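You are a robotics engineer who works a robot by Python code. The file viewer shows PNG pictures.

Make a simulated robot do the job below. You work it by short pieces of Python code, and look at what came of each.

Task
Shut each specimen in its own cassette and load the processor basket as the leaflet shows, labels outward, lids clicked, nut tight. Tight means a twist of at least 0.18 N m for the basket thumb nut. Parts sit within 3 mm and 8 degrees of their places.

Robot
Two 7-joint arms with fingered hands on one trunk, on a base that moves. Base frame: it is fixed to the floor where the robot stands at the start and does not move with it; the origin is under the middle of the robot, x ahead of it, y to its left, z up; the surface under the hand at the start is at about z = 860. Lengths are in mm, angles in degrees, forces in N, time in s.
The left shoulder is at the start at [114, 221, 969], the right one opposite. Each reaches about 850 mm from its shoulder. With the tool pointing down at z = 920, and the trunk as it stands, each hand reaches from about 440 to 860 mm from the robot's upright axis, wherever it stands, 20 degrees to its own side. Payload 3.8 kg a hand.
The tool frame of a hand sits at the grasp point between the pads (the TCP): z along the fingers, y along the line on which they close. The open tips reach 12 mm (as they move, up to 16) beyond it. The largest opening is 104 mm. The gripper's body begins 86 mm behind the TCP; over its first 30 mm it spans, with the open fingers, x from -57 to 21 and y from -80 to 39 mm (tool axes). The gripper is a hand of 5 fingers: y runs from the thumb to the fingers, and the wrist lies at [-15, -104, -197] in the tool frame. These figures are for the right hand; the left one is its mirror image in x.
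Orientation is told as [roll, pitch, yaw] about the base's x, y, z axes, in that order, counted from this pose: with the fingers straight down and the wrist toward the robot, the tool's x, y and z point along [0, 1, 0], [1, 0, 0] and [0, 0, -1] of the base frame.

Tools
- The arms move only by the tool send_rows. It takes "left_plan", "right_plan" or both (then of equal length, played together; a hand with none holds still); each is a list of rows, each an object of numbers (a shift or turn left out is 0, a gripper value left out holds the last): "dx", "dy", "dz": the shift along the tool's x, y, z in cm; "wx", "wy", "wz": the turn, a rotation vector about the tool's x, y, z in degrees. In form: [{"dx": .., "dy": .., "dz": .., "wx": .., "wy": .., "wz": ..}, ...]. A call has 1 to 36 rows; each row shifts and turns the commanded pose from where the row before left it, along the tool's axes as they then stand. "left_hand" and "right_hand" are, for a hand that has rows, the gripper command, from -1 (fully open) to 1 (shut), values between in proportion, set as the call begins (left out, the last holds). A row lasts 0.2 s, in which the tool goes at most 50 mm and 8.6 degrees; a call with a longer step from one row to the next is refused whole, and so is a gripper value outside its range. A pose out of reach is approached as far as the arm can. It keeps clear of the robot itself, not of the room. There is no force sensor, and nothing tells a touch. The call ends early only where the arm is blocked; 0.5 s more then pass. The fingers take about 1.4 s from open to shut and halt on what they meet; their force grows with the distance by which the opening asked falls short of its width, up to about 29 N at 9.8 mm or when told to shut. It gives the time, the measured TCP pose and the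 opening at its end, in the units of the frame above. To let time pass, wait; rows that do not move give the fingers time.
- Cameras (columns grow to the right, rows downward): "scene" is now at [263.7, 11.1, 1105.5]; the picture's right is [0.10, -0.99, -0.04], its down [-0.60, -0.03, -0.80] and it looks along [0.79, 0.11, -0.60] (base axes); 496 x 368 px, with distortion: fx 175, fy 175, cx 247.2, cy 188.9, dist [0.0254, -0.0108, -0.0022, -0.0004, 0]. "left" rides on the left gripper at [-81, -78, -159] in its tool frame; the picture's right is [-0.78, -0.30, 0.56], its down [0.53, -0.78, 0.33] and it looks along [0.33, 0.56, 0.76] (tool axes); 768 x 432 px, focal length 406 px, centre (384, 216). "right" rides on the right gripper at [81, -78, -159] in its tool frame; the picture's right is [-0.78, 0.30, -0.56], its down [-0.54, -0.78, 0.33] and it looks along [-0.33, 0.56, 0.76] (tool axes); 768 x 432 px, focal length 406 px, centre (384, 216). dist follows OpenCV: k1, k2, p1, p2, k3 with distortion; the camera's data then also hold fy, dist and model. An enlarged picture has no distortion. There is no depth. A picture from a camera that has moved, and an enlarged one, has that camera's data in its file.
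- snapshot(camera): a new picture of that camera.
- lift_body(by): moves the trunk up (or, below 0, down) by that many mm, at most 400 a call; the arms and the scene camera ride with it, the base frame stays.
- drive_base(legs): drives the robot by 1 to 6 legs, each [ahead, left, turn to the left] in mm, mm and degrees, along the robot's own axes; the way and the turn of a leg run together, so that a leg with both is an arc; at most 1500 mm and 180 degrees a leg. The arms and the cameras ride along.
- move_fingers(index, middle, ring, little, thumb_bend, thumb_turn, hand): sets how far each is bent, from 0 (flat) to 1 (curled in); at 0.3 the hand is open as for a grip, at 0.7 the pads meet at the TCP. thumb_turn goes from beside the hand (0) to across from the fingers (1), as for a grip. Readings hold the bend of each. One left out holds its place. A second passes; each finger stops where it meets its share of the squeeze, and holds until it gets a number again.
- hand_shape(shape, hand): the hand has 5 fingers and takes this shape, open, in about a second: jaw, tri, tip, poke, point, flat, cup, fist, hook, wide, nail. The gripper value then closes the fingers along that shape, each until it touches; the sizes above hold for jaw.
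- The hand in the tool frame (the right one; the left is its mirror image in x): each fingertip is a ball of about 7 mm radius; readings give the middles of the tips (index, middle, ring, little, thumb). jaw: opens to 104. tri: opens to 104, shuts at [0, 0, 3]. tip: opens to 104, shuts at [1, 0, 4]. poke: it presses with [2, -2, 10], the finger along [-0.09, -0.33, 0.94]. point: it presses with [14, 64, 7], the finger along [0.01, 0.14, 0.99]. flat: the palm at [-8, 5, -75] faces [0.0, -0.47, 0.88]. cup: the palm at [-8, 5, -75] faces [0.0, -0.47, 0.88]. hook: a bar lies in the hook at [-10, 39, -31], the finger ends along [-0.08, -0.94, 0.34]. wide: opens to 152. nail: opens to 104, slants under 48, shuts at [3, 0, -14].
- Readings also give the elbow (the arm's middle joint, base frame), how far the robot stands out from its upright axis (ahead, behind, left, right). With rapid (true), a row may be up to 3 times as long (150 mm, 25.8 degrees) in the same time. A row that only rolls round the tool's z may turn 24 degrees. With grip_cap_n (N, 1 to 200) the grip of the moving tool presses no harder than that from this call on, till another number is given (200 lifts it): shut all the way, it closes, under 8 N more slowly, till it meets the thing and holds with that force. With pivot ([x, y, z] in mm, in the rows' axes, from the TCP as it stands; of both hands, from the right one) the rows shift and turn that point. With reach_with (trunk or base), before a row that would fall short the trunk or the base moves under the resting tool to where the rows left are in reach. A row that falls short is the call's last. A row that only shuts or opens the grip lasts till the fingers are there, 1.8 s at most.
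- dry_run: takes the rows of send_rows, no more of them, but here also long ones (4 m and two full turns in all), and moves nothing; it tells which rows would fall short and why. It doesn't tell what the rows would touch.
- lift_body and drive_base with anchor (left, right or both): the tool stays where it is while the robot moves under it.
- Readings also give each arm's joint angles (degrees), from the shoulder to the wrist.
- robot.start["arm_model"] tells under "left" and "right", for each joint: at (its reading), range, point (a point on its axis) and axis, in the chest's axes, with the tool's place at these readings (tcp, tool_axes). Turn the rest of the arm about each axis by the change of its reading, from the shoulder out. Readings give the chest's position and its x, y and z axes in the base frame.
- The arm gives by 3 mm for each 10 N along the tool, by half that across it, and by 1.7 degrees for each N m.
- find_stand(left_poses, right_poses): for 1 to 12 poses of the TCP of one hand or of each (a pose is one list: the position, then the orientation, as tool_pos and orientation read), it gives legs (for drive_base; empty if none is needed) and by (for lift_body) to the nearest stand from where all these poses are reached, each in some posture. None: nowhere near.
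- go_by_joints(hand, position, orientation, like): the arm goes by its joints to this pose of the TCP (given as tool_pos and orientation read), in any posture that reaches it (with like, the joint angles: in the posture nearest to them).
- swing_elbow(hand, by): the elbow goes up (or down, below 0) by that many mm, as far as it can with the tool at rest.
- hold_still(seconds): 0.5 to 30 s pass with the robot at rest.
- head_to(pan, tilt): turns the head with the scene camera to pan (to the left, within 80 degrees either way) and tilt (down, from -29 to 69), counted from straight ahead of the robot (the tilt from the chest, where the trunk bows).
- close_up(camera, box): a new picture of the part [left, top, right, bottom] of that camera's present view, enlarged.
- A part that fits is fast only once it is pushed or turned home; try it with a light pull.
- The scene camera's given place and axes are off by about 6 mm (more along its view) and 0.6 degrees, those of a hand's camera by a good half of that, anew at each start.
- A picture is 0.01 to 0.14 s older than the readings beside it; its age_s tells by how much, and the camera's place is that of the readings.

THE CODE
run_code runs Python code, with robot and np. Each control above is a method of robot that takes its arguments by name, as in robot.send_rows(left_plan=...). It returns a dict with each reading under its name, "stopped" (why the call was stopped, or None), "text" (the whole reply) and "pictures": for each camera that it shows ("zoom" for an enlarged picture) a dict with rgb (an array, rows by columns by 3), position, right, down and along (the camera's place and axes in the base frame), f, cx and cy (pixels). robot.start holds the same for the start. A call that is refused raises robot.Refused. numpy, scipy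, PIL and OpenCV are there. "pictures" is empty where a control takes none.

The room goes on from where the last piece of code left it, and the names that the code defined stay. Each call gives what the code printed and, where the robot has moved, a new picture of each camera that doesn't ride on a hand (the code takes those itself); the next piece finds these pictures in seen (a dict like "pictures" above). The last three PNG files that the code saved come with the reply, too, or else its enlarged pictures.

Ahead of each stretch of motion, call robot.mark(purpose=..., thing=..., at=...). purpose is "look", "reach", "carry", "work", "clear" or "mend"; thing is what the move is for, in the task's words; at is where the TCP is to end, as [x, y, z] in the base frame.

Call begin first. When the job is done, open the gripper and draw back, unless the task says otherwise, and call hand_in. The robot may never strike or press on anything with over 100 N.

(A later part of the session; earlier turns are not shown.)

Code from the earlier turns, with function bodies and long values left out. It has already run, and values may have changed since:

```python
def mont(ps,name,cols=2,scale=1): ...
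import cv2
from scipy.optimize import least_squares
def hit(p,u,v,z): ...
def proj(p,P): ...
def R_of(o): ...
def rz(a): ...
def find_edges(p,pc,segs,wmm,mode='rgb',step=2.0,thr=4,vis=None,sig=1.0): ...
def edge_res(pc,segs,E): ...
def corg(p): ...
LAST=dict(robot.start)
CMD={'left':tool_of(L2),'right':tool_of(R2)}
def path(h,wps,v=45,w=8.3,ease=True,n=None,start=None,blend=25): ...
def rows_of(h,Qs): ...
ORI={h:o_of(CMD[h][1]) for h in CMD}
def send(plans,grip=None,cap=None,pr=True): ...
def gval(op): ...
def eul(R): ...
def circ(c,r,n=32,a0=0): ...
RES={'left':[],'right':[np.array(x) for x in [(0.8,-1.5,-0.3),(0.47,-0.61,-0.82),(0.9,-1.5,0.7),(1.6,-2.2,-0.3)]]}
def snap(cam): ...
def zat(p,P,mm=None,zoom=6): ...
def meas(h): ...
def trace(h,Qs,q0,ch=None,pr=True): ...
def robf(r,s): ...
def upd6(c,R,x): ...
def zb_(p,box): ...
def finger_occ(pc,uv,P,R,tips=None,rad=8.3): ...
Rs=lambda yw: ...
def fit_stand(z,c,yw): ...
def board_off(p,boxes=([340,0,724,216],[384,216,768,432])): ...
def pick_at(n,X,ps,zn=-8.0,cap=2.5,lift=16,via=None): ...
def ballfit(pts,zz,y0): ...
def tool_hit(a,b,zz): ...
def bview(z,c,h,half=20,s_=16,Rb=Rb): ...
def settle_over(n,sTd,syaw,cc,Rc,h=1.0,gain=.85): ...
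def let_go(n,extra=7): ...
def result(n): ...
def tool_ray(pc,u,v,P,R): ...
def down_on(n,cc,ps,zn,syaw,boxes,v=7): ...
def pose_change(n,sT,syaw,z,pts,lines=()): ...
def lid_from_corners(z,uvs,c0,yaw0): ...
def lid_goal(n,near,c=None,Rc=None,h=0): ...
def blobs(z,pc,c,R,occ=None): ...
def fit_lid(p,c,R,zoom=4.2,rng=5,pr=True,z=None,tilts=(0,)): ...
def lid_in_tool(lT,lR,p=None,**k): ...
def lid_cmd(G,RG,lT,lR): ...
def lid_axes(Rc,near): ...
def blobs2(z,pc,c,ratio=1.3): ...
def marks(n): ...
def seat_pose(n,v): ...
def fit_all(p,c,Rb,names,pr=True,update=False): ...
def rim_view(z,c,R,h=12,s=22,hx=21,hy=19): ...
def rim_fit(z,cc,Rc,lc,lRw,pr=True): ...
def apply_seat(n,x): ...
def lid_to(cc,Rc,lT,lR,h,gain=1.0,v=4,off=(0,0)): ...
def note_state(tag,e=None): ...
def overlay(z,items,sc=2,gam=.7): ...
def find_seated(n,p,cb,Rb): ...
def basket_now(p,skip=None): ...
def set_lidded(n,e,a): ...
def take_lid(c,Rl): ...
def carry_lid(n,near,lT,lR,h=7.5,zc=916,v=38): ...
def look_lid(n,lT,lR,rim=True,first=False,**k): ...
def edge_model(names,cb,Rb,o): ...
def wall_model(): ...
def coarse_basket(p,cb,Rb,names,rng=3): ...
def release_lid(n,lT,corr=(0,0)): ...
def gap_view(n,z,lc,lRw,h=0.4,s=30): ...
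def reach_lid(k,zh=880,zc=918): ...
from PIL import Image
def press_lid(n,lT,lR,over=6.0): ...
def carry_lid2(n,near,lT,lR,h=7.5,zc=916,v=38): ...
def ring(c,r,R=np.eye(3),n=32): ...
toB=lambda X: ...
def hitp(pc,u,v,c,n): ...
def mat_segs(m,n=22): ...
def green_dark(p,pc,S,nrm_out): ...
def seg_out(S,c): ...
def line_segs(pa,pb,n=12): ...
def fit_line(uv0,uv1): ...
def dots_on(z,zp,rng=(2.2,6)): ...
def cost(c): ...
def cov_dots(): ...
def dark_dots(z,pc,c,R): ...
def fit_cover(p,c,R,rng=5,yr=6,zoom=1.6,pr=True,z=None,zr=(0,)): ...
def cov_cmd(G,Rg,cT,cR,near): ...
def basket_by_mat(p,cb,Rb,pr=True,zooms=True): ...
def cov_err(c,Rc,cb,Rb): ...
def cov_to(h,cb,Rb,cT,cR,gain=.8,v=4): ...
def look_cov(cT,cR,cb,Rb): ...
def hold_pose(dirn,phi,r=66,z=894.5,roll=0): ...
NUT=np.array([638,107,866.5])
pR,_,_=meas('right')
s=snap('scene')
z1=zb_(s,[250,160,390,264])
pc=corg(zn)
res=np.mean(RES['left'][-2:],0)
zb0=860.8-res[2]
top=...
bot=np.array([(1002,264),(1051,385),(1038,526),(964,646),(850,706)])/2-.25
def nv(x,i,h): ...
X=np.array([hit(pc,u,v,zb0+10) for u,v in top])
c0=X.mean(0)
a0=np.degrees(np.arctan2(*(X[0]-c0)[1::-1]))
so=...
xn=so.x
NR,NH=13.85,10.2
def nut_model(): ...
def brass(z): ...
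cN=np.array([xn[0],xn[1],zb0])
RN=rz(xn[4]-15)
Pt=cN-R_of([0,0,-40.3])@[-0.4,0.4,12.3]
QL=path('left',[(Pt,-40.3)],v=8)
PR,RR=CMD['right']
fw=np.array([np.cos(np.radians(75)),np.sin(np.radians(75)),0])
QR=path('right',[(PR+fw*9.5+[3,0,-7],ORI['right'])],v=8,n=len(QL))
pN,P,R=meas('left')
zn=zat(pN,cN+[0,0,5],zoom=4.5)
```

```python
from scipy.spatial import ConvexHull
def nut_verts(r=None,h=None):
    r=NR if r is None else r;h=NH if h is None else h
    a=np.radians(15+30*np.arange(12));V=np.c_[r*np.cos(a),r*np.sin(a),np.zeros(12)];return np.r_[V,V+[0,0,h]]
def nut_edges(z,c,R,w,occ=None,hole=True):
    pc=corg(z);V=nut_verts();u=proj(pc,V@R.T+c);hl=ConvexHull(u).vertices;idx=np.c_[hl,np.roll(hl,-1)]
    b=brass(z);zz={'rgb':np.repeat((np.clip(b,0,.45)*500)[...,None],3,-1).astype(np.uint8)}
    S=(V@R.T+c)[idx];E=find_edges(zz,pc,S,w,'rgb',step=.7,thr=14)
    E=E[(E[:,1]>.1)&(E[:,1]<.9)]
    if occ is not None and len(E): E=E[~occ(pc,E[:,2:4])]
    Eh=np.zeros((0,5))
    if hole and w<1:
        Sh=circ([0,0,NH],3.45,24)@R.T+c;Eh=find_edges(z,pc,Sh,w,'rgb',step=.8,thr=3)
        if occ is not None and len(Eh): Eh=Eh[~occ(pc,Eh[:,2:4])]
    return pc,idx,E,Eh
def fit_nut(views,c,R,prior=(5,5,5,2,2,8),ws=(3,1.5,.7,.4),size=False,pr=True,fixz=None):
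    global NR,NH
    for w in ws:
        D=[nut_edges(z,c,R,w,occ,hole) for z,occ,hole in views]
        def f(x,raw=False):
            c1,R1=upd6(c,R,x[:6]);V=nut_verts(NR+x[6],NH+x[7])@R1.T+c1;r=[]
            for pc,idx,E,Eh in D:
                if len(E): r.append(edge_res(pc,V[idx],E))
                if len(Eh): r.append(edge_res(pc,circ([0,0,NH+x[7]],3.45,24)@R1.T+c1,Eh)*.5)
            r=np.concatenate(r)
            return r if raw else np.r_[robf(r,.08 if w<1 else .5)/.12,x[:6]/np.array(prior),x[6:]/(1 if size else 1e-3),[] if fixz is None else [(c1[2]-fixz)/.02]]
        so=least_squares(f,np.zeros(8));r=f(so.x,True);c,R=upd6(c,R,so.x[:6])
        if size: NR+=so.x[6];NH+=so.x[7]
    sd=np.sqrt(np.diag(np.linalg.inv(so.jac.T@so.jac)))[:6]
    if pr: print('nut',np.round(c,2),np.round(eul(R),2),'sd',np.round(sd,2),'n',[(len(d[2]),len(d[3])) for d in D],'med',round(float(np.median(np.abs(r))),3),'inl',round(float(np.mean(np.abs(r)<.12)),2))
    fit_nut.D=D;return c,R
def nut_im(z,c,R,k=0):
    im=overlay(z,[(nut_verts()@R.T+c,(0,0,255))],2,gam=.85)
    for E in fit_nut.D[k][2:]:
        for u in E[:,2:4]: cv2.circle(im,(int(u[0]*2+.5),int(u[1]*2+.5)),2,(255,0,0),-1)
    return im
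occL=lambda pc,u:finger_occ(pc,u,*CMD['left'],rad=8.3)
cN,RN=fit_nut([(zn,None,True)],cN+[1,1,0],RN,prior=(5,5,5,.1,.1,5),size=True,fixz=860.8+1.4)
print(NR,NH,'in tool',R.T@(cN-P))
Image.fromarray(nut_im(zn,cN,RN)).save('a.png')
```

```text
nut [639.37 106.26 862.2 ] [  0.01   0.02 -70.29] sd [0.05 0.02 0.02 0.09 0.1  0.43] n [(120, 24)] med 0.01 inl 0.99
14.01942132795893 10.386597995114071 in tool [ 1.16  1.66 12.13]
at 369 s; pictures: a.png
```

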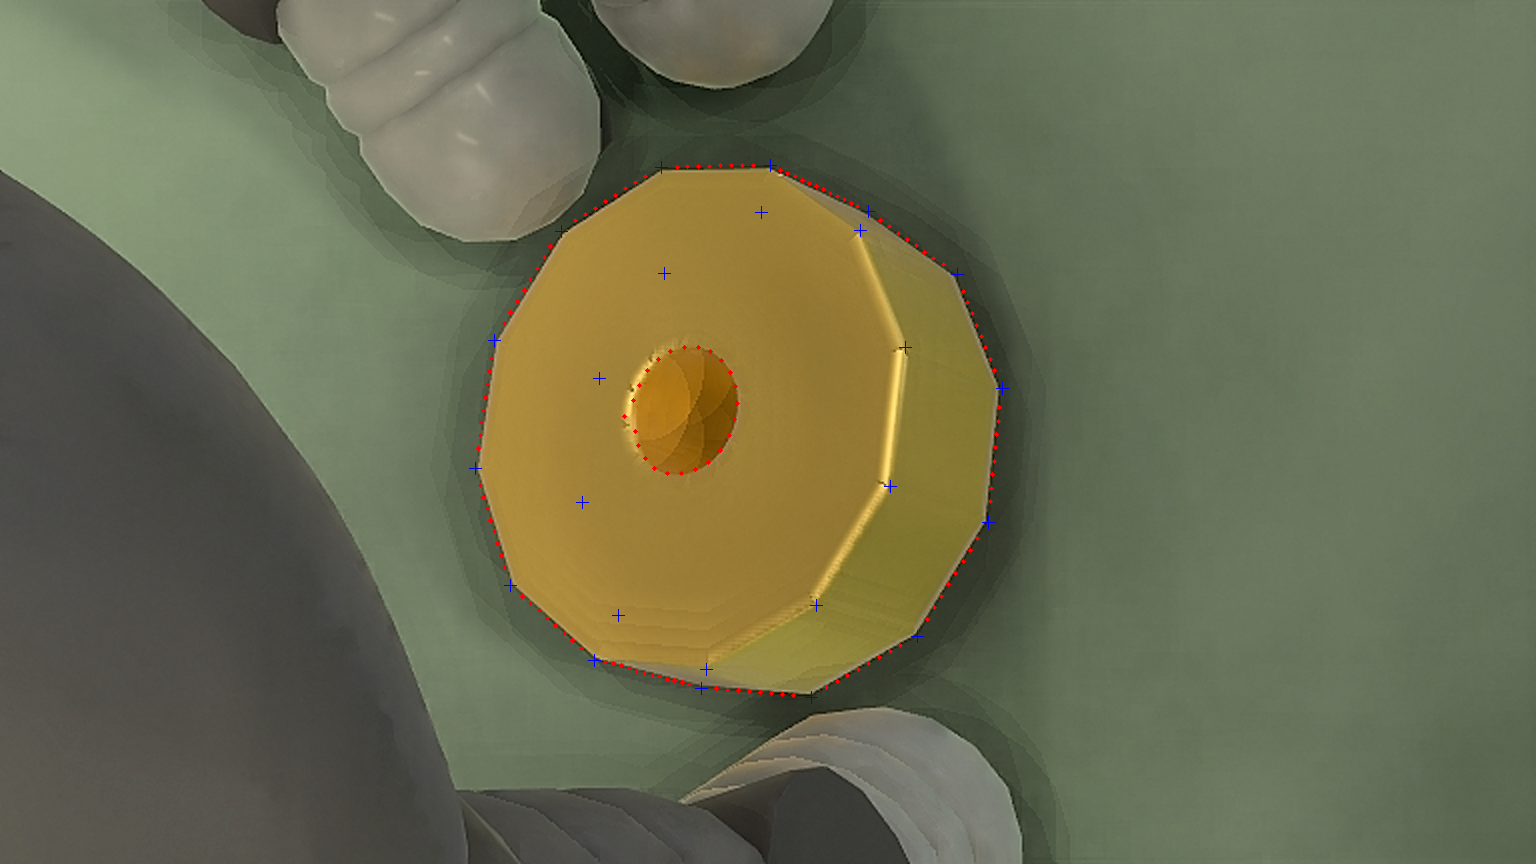

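```python
def finger_occ3(pc,uv,P,R,rad=8.0):
    tips=np.array(LAST['left_fingertips']);occ=np.zeros(len(uv),bool)
    for t,d,rr in ((tips[0],np.array([0,.45,-.89]),rad),(tips[1],np.array([0,.45,-.89]),rad),(tips[4],np.array([0,-.6,-.8]),rad+1)):
        for s in np.arange(0,40,2.):
            X=P+R@(t+d*s);u=proj(pc,X);r=pc['f']*rr/((X-pc['position'])@pc['along'])
            occ|=np.linalg.norm(uv-u,axis=1)<r*1.08
    return occ
occL=lambda pc,u:finger_occ3(pc,u,*CMD['left'])
P,R=CMD['left'];q=np.r_[P+R@[1.1,.9,.9],ORI['left']]
send({'left':[q]*4},{'left':1},cap=12);print(LAST['left_fingertips'])
pN,P,R=meas('left');print(RES['left'][-2:])
zn=zat(pN,cN+[0,0,5],zoom=4.5)
cN,RN=fit_nut([(zn,occL,True)],cN,RN);nT,nR=R.T@(cN-P),R.T@RN;print('in tool',nT)
Image.fromarray(nut_im(zn,cN,RN)).save('g.png')
```

```text
t=370.5 left pos [640.3, 106.9, 871.8] ori [0.1, -0.1, -40.2] open 17.0 tips [-8.8, 16.0, 5.2] [0.9, -17.4, 2.8] q [96.8, 27.9, -120.3, 97.5, 46.0, -48.8, 84.6]
[[-8.8, 16.0, 5.2], [8.9, 15.1, 4.7], [24.3, -6.8, -57.7], [35.5, -7.6, -64.0], [0.9, -17.4, 2.8]]
[array([ 0.3 ,  0.19, -0.43]), array([ 1.55,  0.2 , -1.63])]
nut [639.74 104.8  860.69] [  0.93   0.58 -66.96] sd [0.21 0.05 0.25 0.45 0.77 0.69] n [(48, 24)] med 0.009 inl 1.0
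in tool [-0.81  1.98 12.74]
at 370 s; pictures: scene, g.png
```

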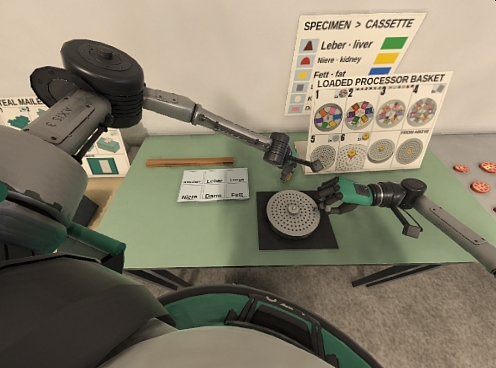

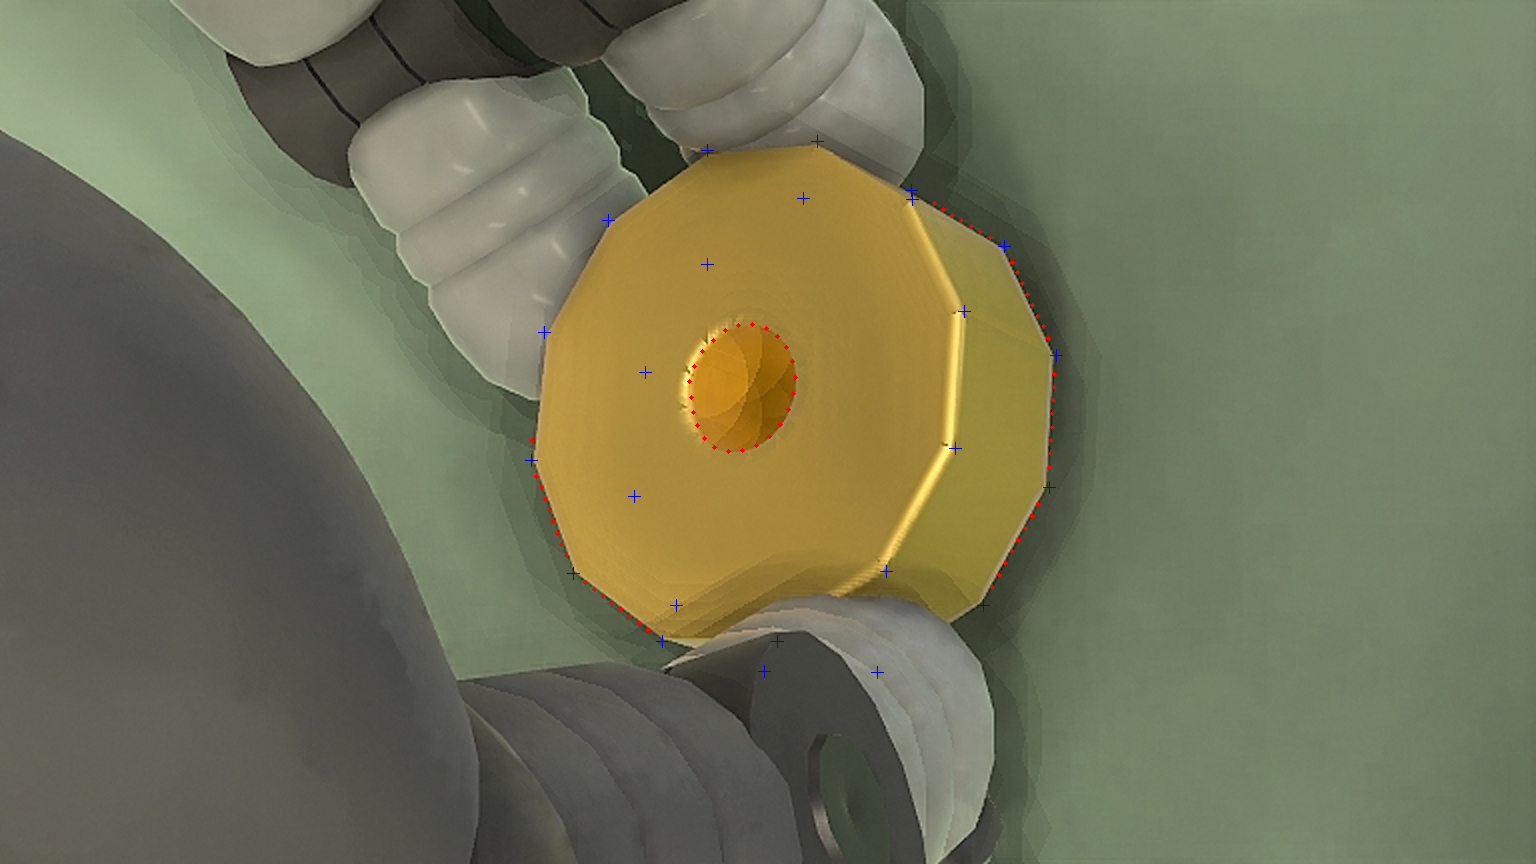

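```python
pR,_,_=meas('right');print(RES['right'][-2:])
zr=zat(pR,cN+[0,0,8],zoom=6)
T=np.array(LAST['left_fingertips'])[[0,1,4]]@R.T+P
Image.fromarray(overlay(zr,[(nut_verts()@RN.T+cN,(0,0,255)),(T,(255,0,0))],2,gam=.8)).save('h.png')
Image.fromarray(overlay(zn,[(T,(255,0,0))],2,gam=.8)).save('a.png')
```

```text
[array([-1.19, -1.79,  1.17]), array([ 0.97, -2.5 ,  0.9 ])]
at 370 s; pictures: h.png, a.png
```

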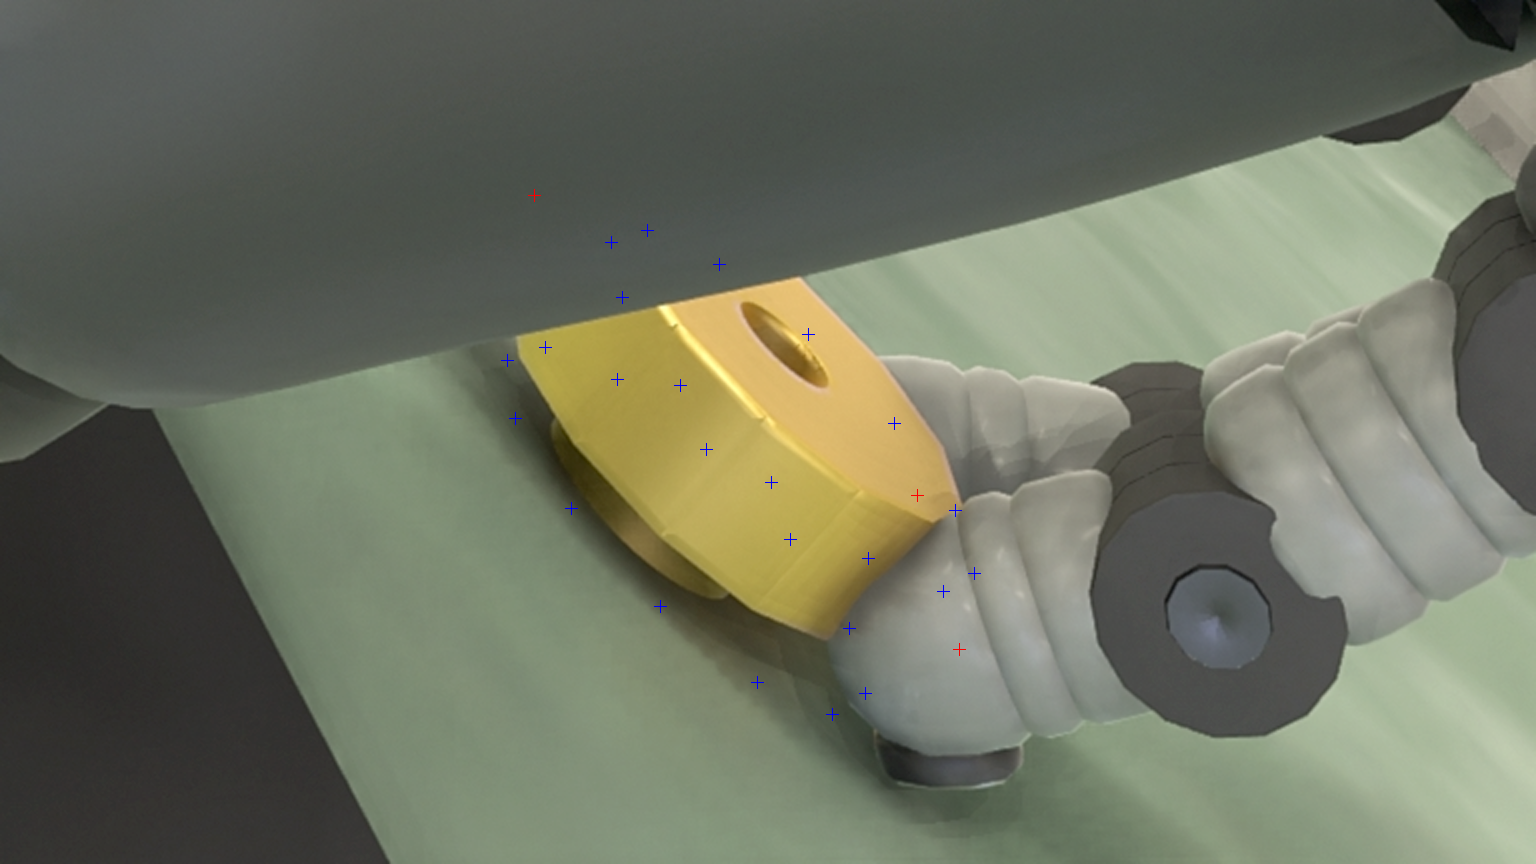

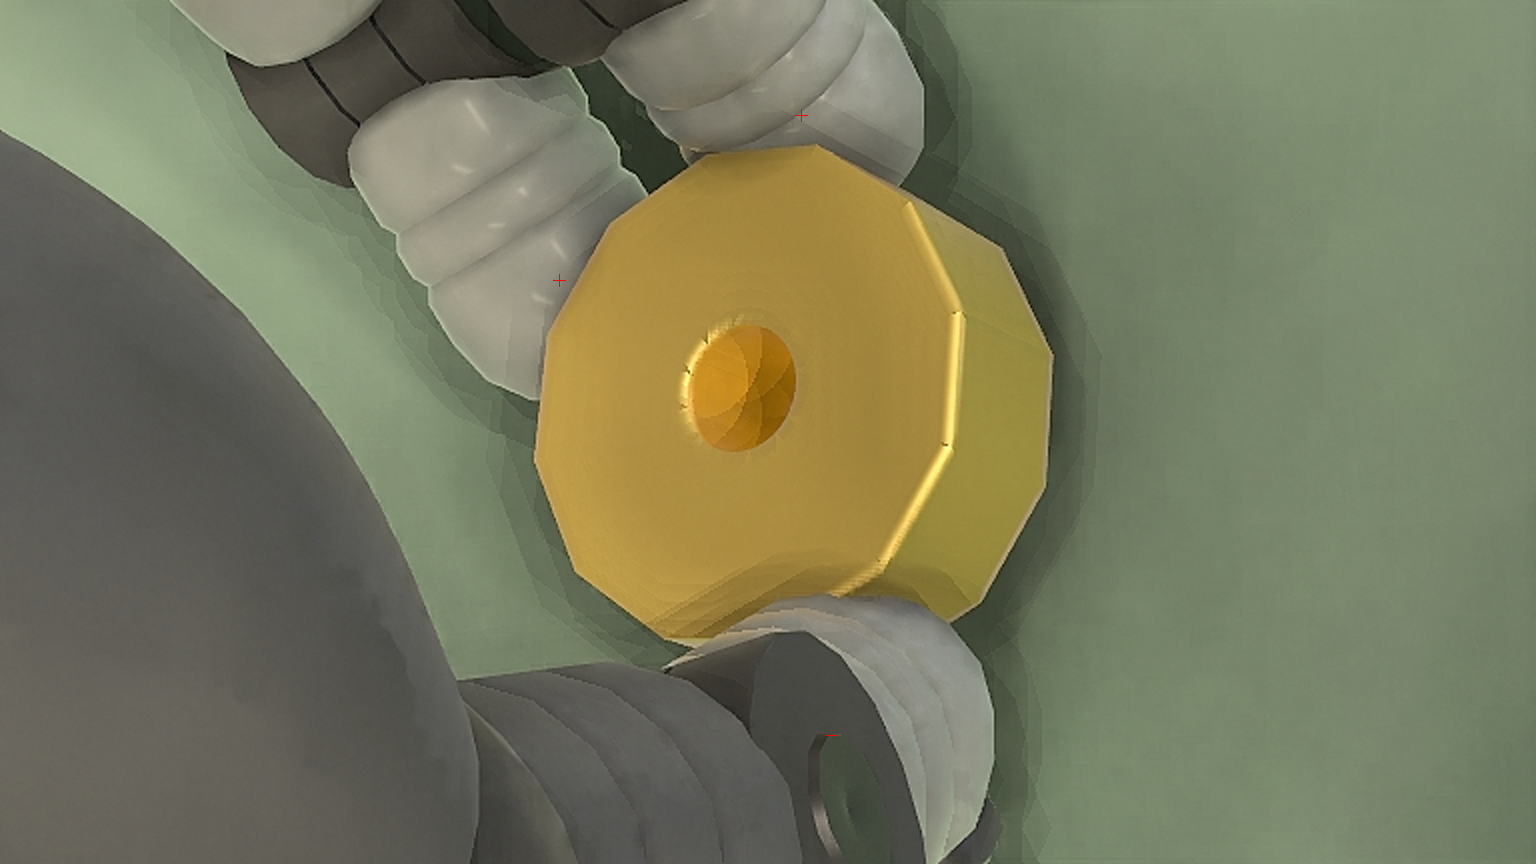

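```python
pc=corg(zr)
tp=np.array([(675,323),(762,418),(862,490),(930,520),(963,508),(943,446)])/2-.25
bt=np.array([(572,442),(666,535),(757,608),(829,638)])/2-.25
col=np.array([(555,450),(580,496),(620,541),(670,579),(715,598)])/2-.25
X=np.array([hit(pc,u,v,875.) for u,v in tp]);print(np.round(np.degrees(np.arctan2(*(X[:,:2]-cN[:2]).T[::-1]))))
best=[]
for a0 in np.arange(-202,-140,10.):
    def f(x):
        a=np.radians(x[3]+30*np.arange(6));V=np.c_[x[0]+x[4]*np.cos(a),x[1]+x[4]*np.sin(a),np.full(6,x[2])]
        rc=[np.linalg.norm(hit(pc,u,v,x[2]-x[6])[:2]-x[:2])-x[7] for u,v in col]
        return np.r_[(proj(pc,V+[0,0,x[5]])-tp).ravel(),(proj(pc,V[:4])-bt).ravel(),np.array(rc)*3,(x[:2]-[637,107])/2]
    so=least_squares(f,[637,107,865,a0,13.5,10,5,8]);best.append((so.cost,so.x))
best.sort(key=lambda t:t[0]);print(np.round(best[0][0],2),np.round(best[0][1],2))
```

```text
[-172. -152. -130. -107.  -79.  -37.]
9.49 [ 637.34  106.4   864.03 -171.32   13.72    9.71    4.41    6.66]
at 370 s; pictures: none, as the robot has not moved
```

```python
NR,NH,NC=13.61,10.09,5.0
P,R=CMD['left'];cN,RN=fit_nut([(zn,occL,True)],P+R@[-3.1,-.35,7.75],RN,prior=(5,5,5,1,1,8));nT,nR=R.T@(cN-P),R.T@RN;print('in tool',nT)
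TIP=np.array([488.5,136.9,917.9])
o=np.array([0,0,8.]);Pt=TIP+[0,0,7+NC]-R_of(o)@nT
QL=[np.r_[P+[0,0,7],ORI['left']]]
QL+=path('left',[([620,111,925],-32),([550,126,944],-12),([Pt[0]+8,Pt[1]-1,943],6),(Pt,o)],v=26,blend=18,start=(QL[0][:3],ORI['left']))
PR,RR=CMD['right'];n=len(QL)
QR=[np.r_[PR-[0,0,d],ORI['right']] for d in np.interp(np.arange(n),[0,n-8,n-3,n],[0,0,9,9])]
print(n,robot.dry_run(left_plan=rows_of('left',QL),right_plan=rows_of('right',QR))['text'].split('\n')[0])
robot.mark(purpose='carry',thing='basket thumb nut',at=[round(float(x)) for x in Pt-[0,0,11]])
send({'left':QL,'right':QR});print(LAST['left_fingertips'],LAST['right_fingertips'])
pN,P,R=meas('left');pR,_,_=meas('right');print(RES['left'][-2:],RES['right'][-2:])
zn=zat(pN,P+R@nT+[0,0,0],zoom=4.0);zr=zat(pR,TIP+[0,0,4],zoom=6)
cN,RN=fit_nut([(zn,occL,True)],P+R@nT,R@nR);nT,nR=R.T@(cN-P),R.T@RN;print('in tool',nT)
Image.fromarray(nut_im(zn,cN,RN)).save('g.png')
Image.fromarray(overlay(zr,[(nut_verts()@RN.T+cN,(0,0,255)),([TIP],(255,0,0))],2,gam=.8)).save('h.png')
mont([pN,pR],'a.png',1,1.3)
```

```text
nut [636.28 104.57 865.78] [  0.47   0.83 -66.87] sd [0.19 0.05 0.25 0.42 0.65 0.7 ] n [(48, 24)] med 0.01 inl 0.99
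in tool [-3.23 -0.51  7.65]
10 every row is in reach
t=373.0 left pos [488.7, 140.3, 933.6] ori [0.0, 0.0, 8.1] open 16.1 tips [-7.8, 16.0, 4.9] [-0.3, -18.3, 2.7] q [96.7, 12.6, -109.3, 113.1, 61.6, -100.4, 140.6]
t=373.0 right pos [478.9, 77.8, 903.2] ori [0.0, -45.0, 74.9] open 0.1 tips [4.5, -8.1, 0.4] [16.5, 7.7, -38.2] q [44.3, 42.7, -60.9, 78.4, 143.4, -73.1, -102.3]
[[-7.8, 16.0, 4.9], [8.9, 14.1, 3.8], [25.1, -4.0, -65.2], [36.8, -6.0, -70.9], [-0.3, -18.3, 2.7]] [[4.5, -8.1, 0.4], [-9.3, -4.0, -47.2], [-24.8, -6.8, -54.9], [-37.1, -8.8, -62.0], [16.5, 7.7, -38.2]]
[array([-0.25,  1.19, -3.71]), array([ 0.15,  0.13, -3.95])] [array([-0.17, -1.68,  2.09]), array([ 0.27, -1.6 ,  1.5 ])]
nut [489.71 137.77 927.62] [  1.89  -0.79 -15.73] sd [0.16 0.16 0.29 0.64 0.81 0.81] n [(49, 24)] med 0.034 inl 0.93
in tool [-2.54  0.81  9.93]
at 373 s; pictures: scene, g.png, h.png, a.png
```

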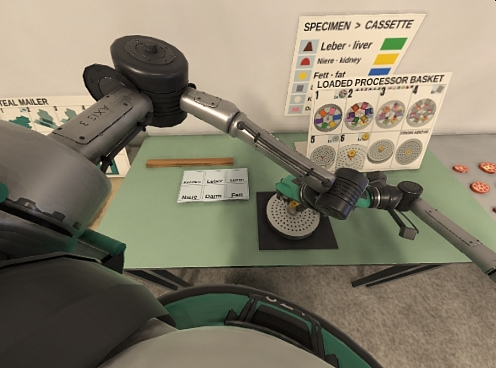

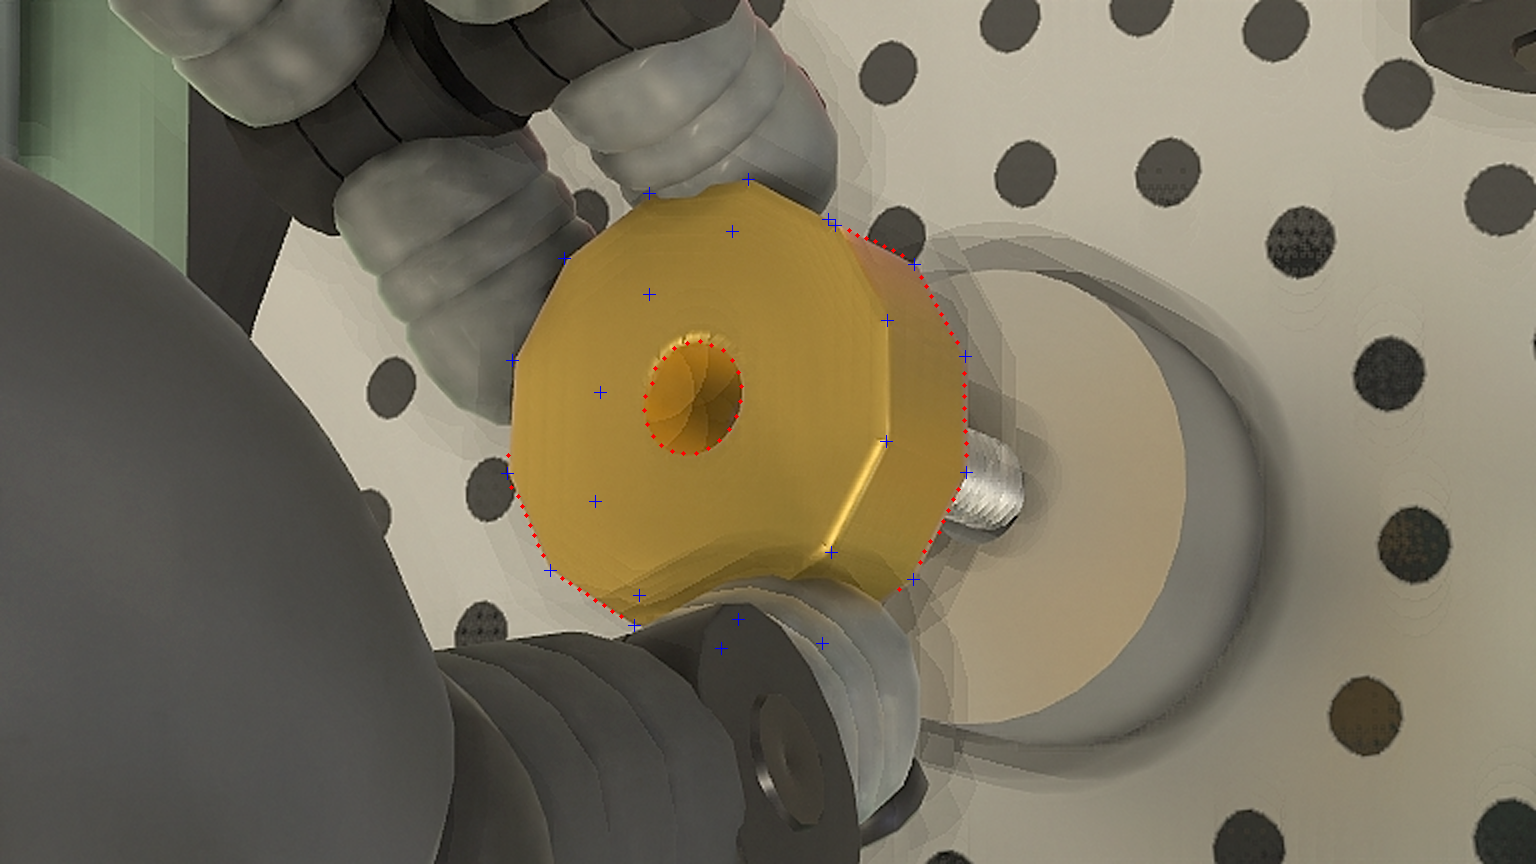

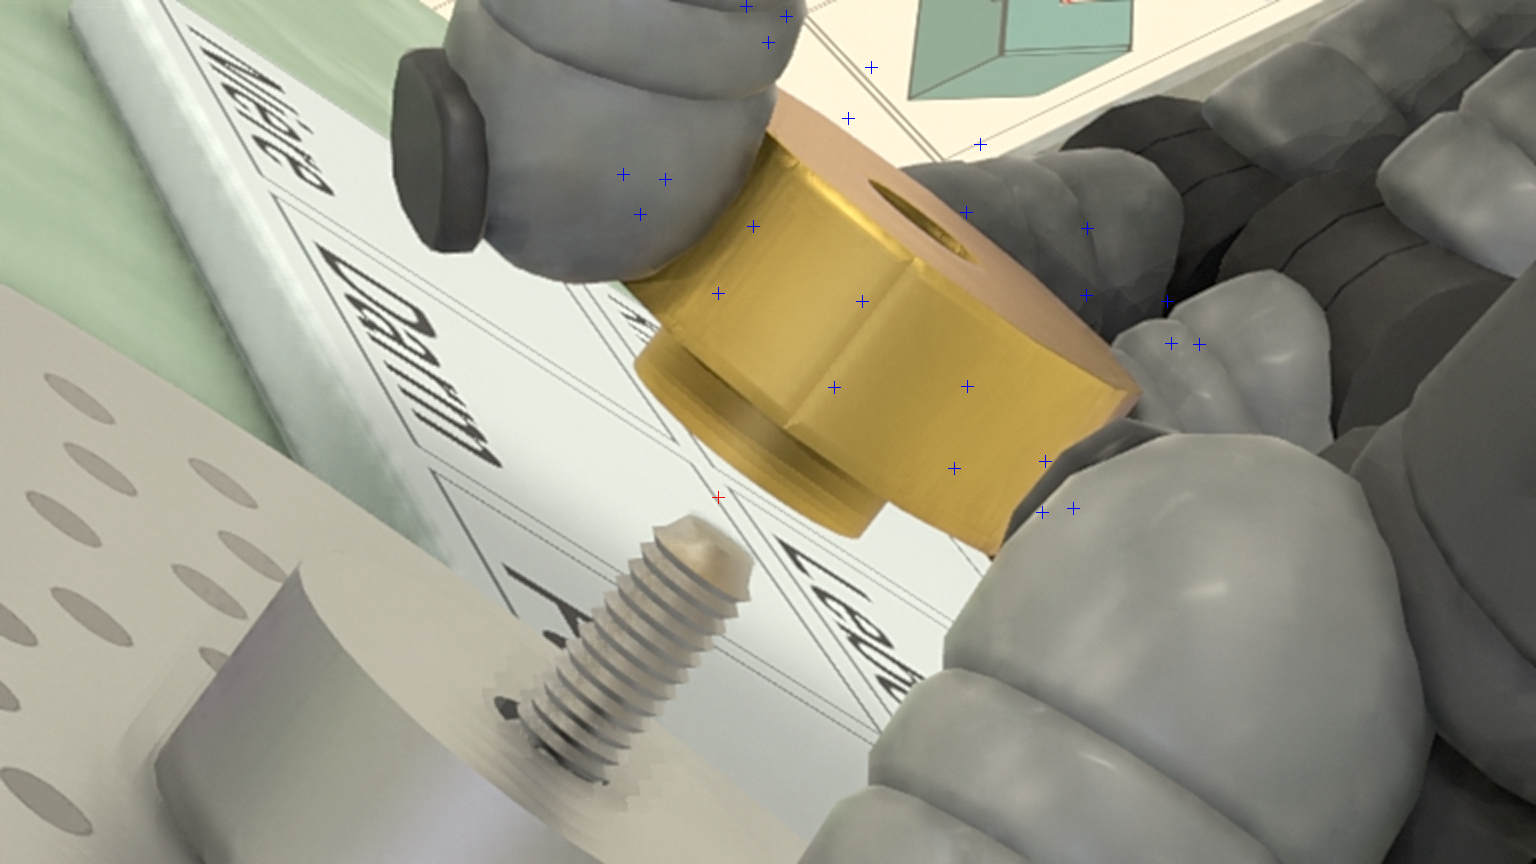

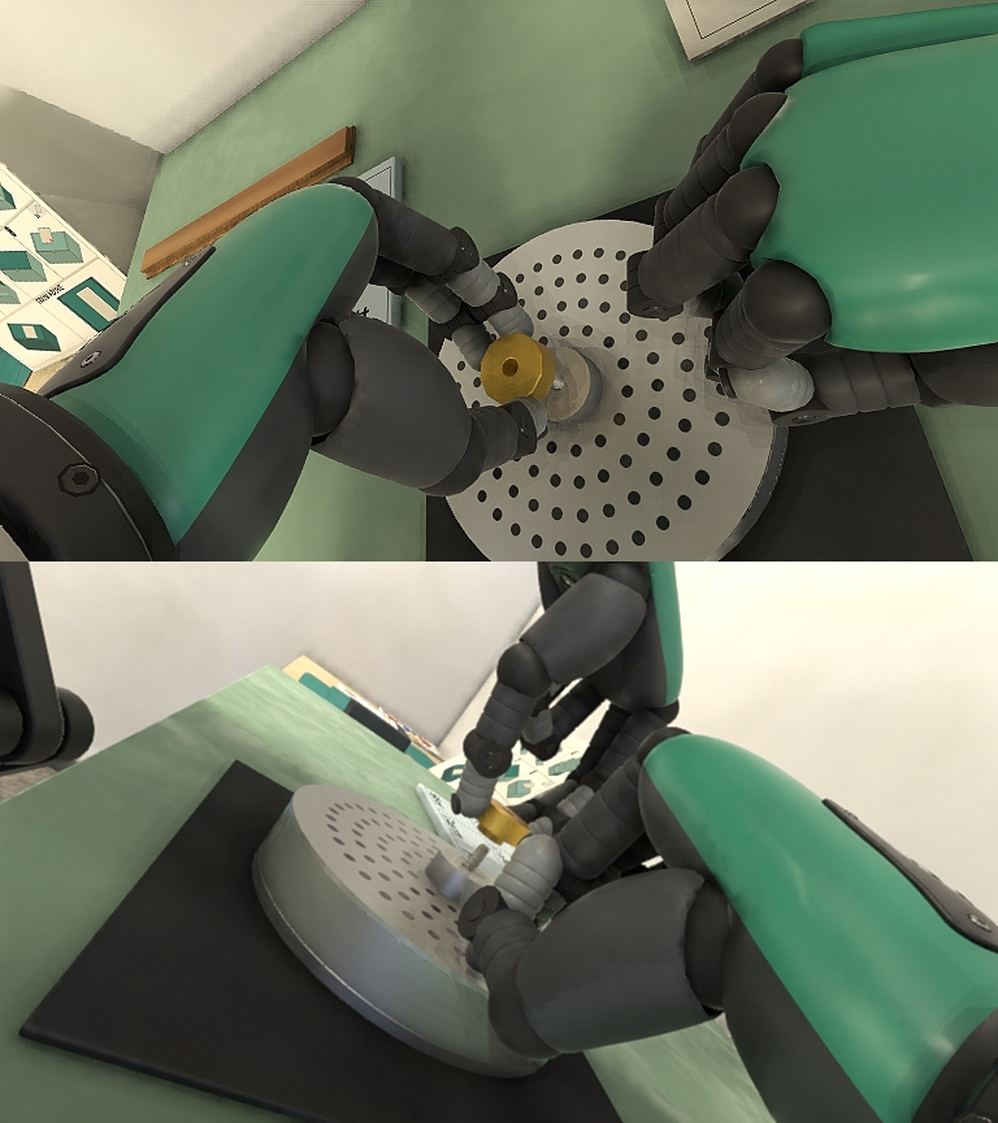

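```python
P,R=CMD['left'];PR,RR=CMD['right'];pc=corg(pN)
for u,v in [(378,188),(430,212),(466,230),(476,250),(512,285),(520,305)]:
    X=hitp(pc,u/1.3,v/1.3,P+R@[-8.5,0,0],R[:,0]);print('left index outline',np.round(R.T@(X-P),1))
s=snap('scene');zq=zat(s,np.array([490,95,935.]),zoom=5)
Image.fromarray(np.asarray(zq['rgb']).astype(np.uint8)).resize((1240,920),Image.LANCZOS).save('g.png')
for nm,(u,v),xt in [('middle',(628,268),-11),('middle',(630,300),-11),('ring',(655,205),-27),('index',(708,362),5)]:
    for zz_ in (935,945,955,965):
        X=hit(pc,u/1.3,v/1.3,zz_);print(nm,zz_,'tool',np.round(RR.T@(X-PR),0),'r',round(np.linalg.norm(X[:2]-TIP[:2]),1),'dir',round(np.degrees(np.arctan2(*(X-TIP)[1::-1]))%360))
```

```text
left index outline [ -8.5  51.7 -60.3]
left index outline [ -8.5  57.5 -32.1]
left index outline [-8.5 61.5 -8. ]
left index outline [-8.5 51.6 -5.5]
left index outline [-8.5 42.5 16.6]
left index outline [-8.5 31.8 16.8]
middle 935 tool [-26.  33. -15.] r 55.4 dir 290
middle 945 tool [-22.  37. -24.] r 56.0 dir 284
middle 955 tool [-17.  42. -34.] r 57.2 dir 278
middle 965 tool [-13.  46. -43.] r 59.0 dir 273
middle 935 tool [-15.  33. -15.] r 49.5 dir 279
middle 945 tool [-11.  37. -24.] r 51.5 dir 273
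middle 955 tool [ -7.  42. -34.] r 54.0 dir 268
middle 965 tool [ -3.  46. -43.] r 56.8 dir 263
ring 935 tool [-48.  25. -23.] r 77.9 dir 298
ring 945 tool [-42.  30. -32.] r 76.3 dir 294
ring 955 tool [-36.  35. -41.] r 75.1 dir 289
ring 965 tool [-30.  40. -50.] r 74.6 dir 284
index 935 tool [  9.  16. -31.] r 68.3 dir 252
index 945 tool [ 12.  22. -39.] r 70.7 dir 250
index 955 tool [ 14.  27. -48.] r 73.1 dir 248
index 965 tool [ 17.  33. -57.] r 75.7 dir 247
at 373 s; pictures: g.png
```

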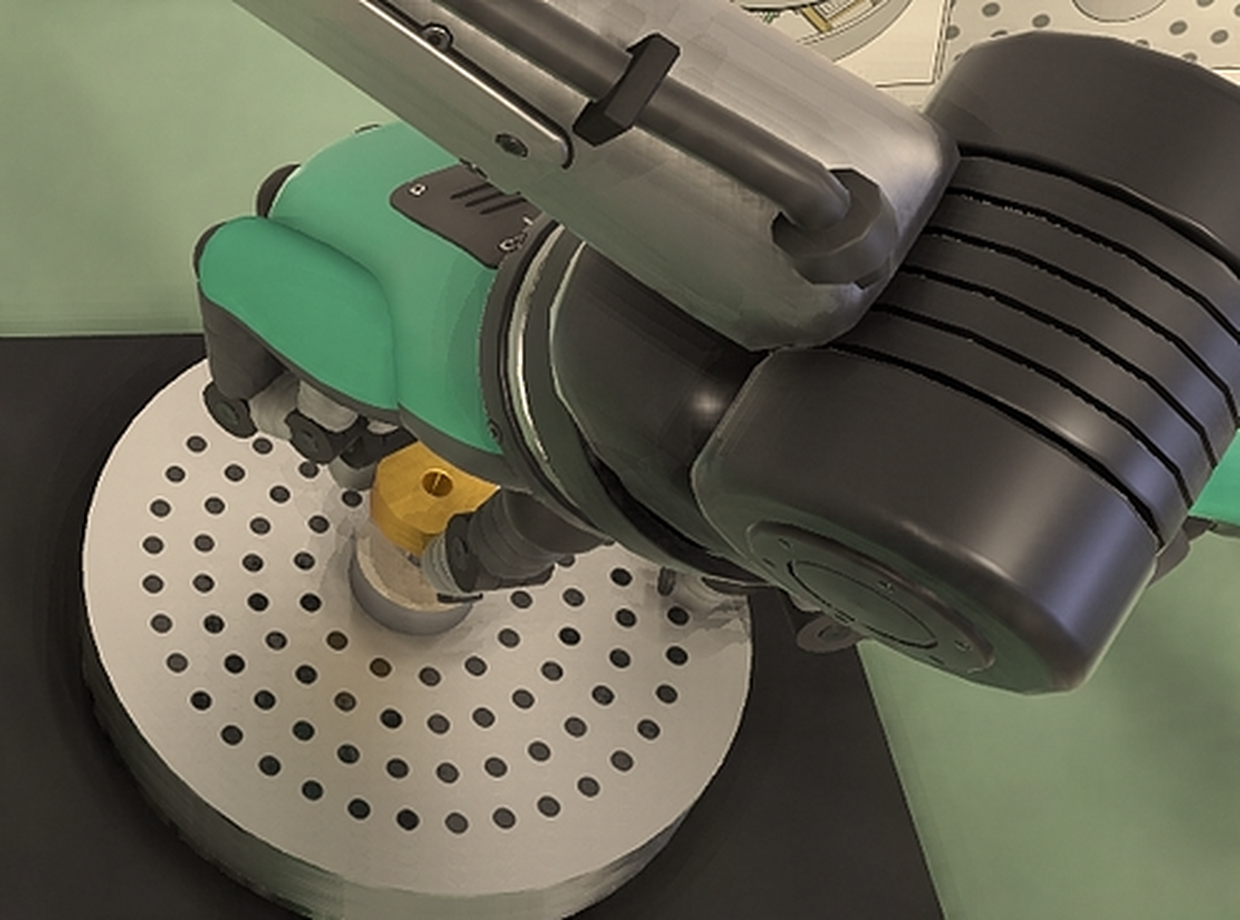

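```python
P,R=CMD['left']
c,Rc=fit_cover(pN,np.array([488.5,136,894.6+3.8]),rz(-9.7),rng=4,yr=2,zr=(-2,0,2),zoom=1.8)
tipw=c+Rc@[0.5,-0.3,23.3]
cN,RN=fit_nut([(zn,occL,True)],cN,RN,fixz=tipw[2]+4.2+NC);nT,nR=R.T@(cN-P),R.T@RN
print('in tool',nT,'collar from tip',np.round(cN-RN[:,2]*NC-tipw,2))
Image.fromarray(overlay(zn,[(ring(c+Rc@[0.5,-0.3,12],3,Rc,16),(255,0,0)),(ring(c+Rc@[0,0,12],15,Rc,36),(0,0,255))],2)).save('h.png')
BALL=np.array([4.5,-8.1,0.4])
o2=np.array([0,-53,70.]);X=np.r_[TIP[:2]+69*np.array([np.cos(np.radians(290)),np.sin(np.radians(290))]),897.2-2.5]
resR=np.array([0,-1.8,1.2]);Pr=X-R_of(o2)@BALL-resR;PR,RR=CMD['right'];print(PR,Pr)
QR=[np.r_[PR+[0,0,7],ORI['right']]]
QR+=path('right',[(PR+[3,-1,14],ORI['right']),(Pr+[0,0,15],o2),(Pr+[0,0,7],o2)],v=14,w=5,blend=6,start=(QR[0][:3],ORI['right']))+[np.r_[Pr+[0,0,3],o2],np.r_[Pr,o2]]
print(len(QR),robot.dry_run(right_plan=rows_of('right',QR))['text'][:400]);trace('right',QR,LAST['right_joint angles'])
```

```text
cover dots 57 of 57 rms px 0.12 at [487.92 133.86 897.45] [ 0.01  0.12 -9.78]
nut [489.03 136.93 929.95] [  4.68  -0.63 -16.24] sd [0.14 0.09 0.02 0.76 0.99 0.93] n [(52, 24)] med 0.062 inl 0.78
in tool [-3.27  0.03  7.6 ] collar from tip [0.8  3.84 4.22]
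[478.63  79.4  901.7 ] [517.89  76.6  900.21]
8 every row is in reach
right fingertips at the last pose, as now bent (base frame): [[512.0, 72.0, 894.0], [513.0, 35.0, 925.0], [525.0, 22.0, 928.0], [534.0, 12.0, 931.0], [494.0, 57.0, 930.0]]
right margins [27, 31, 34, 33, 31, 30, 28, 28] end [ 30.  21. -25.  67. 119. -87. -95.]
at 373 s; pictures: scene, h.png
```

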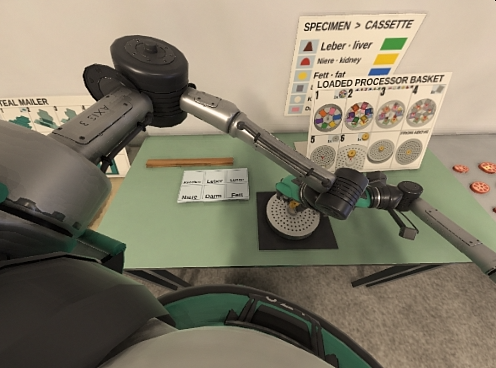

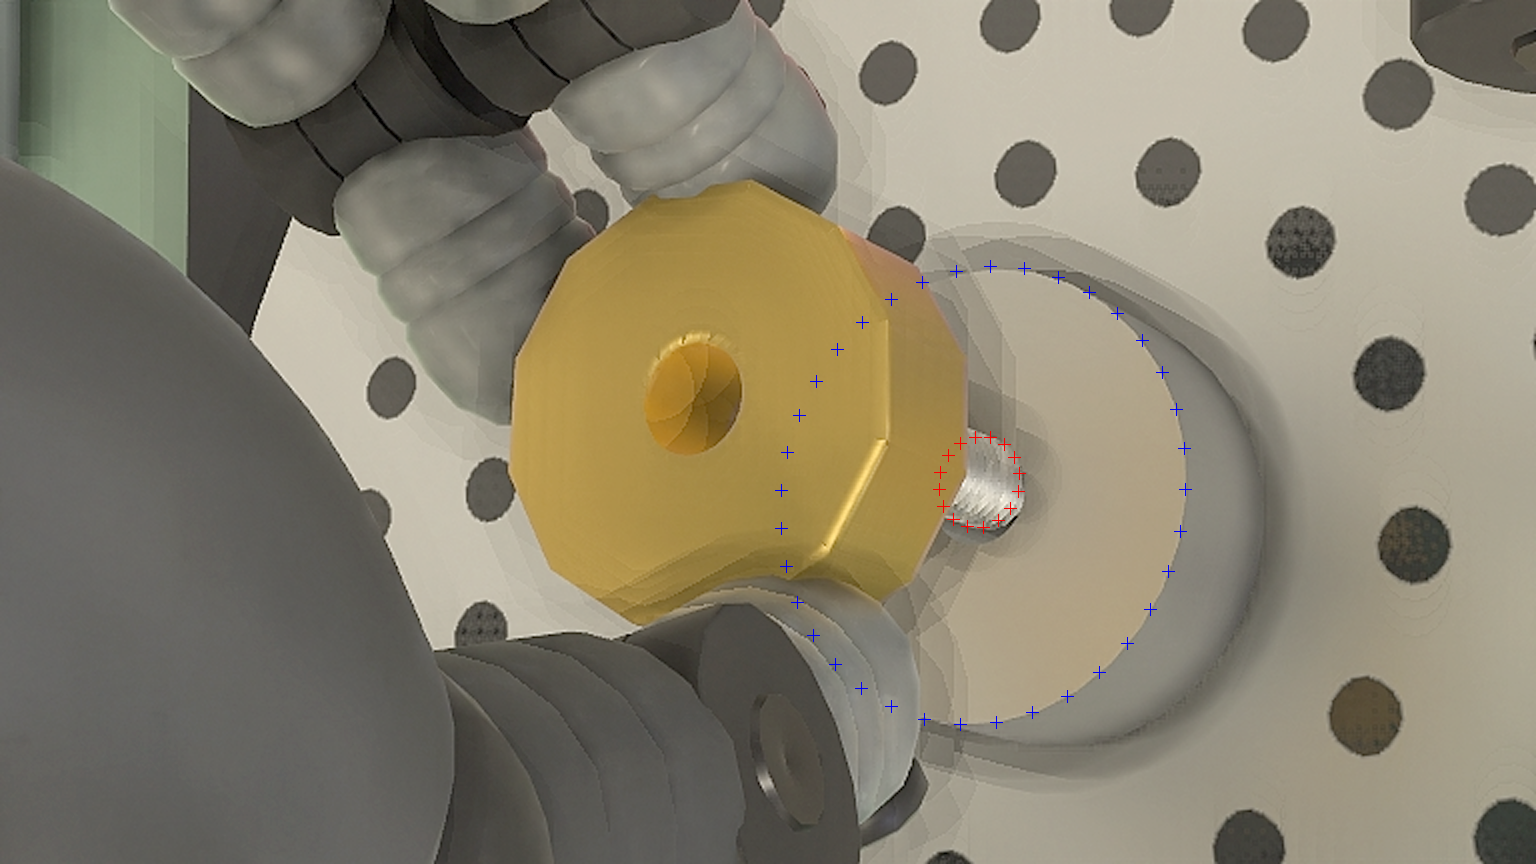

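```python
P,R=CMD['left'];o=ORI['left'].copy();d=np.array([-.6,-3.4,-.8]);n=len(QR)
QL=[np.r_[P+d*t,o] for t in np.interp(np.arange(n),[0,n-4,n-1],[0,0,1])]
robot.mark(purpose='work',thing='processor basket',at=[round(float(x)) for x in Pr])
send({'left':QL,'right':QR});print(LAST['right_fingertips'],LAST['right_elbow'])
pN,P,R=meas('left');pR,_,_=meas('right');print(RES['left'][-2:],RES['right'][-2:])
zn=zat(pN,P+R@nT,zoom=4.0);zr=zat(pR,TIP+[0,0,2],zoom=6)
Image.fromarray(np.asarray(zr['rgb']).astype(np.uint8)).resize((1536,864),Image.LANCZOS).save('g.png')
mont([pN,pR],'a.png',1,1.5)
```

```text
t=375.1 left pos [488.4, 136.4, 933.8] ori [0.0, 0.0, 8.0] open 16.4 tips [-9.1, 15.6, 3.8] [-0.3, -18.3, 2.7] q [96.6, 11.9, -109.0, 112.2, 61.8, -100.4, 140.2]
t=375.1 right pos [516.7, 74.6, 902.2] ori [-0.2, -53.0, 70.2] open 0.1 tips [4.2, -7.0, -0.7] [16.4, 7.6, -38.2] q [39.9, 33.1, -50.6, 66.8, 142.2, -77.4, -103.9]
[[4.2, -7.0, -0.7], [-9.3, -4.0, -47.2], [-24.8, -6.8, -54.9], [-37.1, -8.8, -62.0], [16.4, 7.6, -38.2]] [145.3, -77.4, 1036.8]
[array([-0.05,  0.43, -2.75]), array([ 0.45, -0.37, -2.95])] [array([-1.03, -2.84,  2.02]), array([-1.19, -2.  ,  1.99])]
at 375 s; pictures: scene, g.png, a.png
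```

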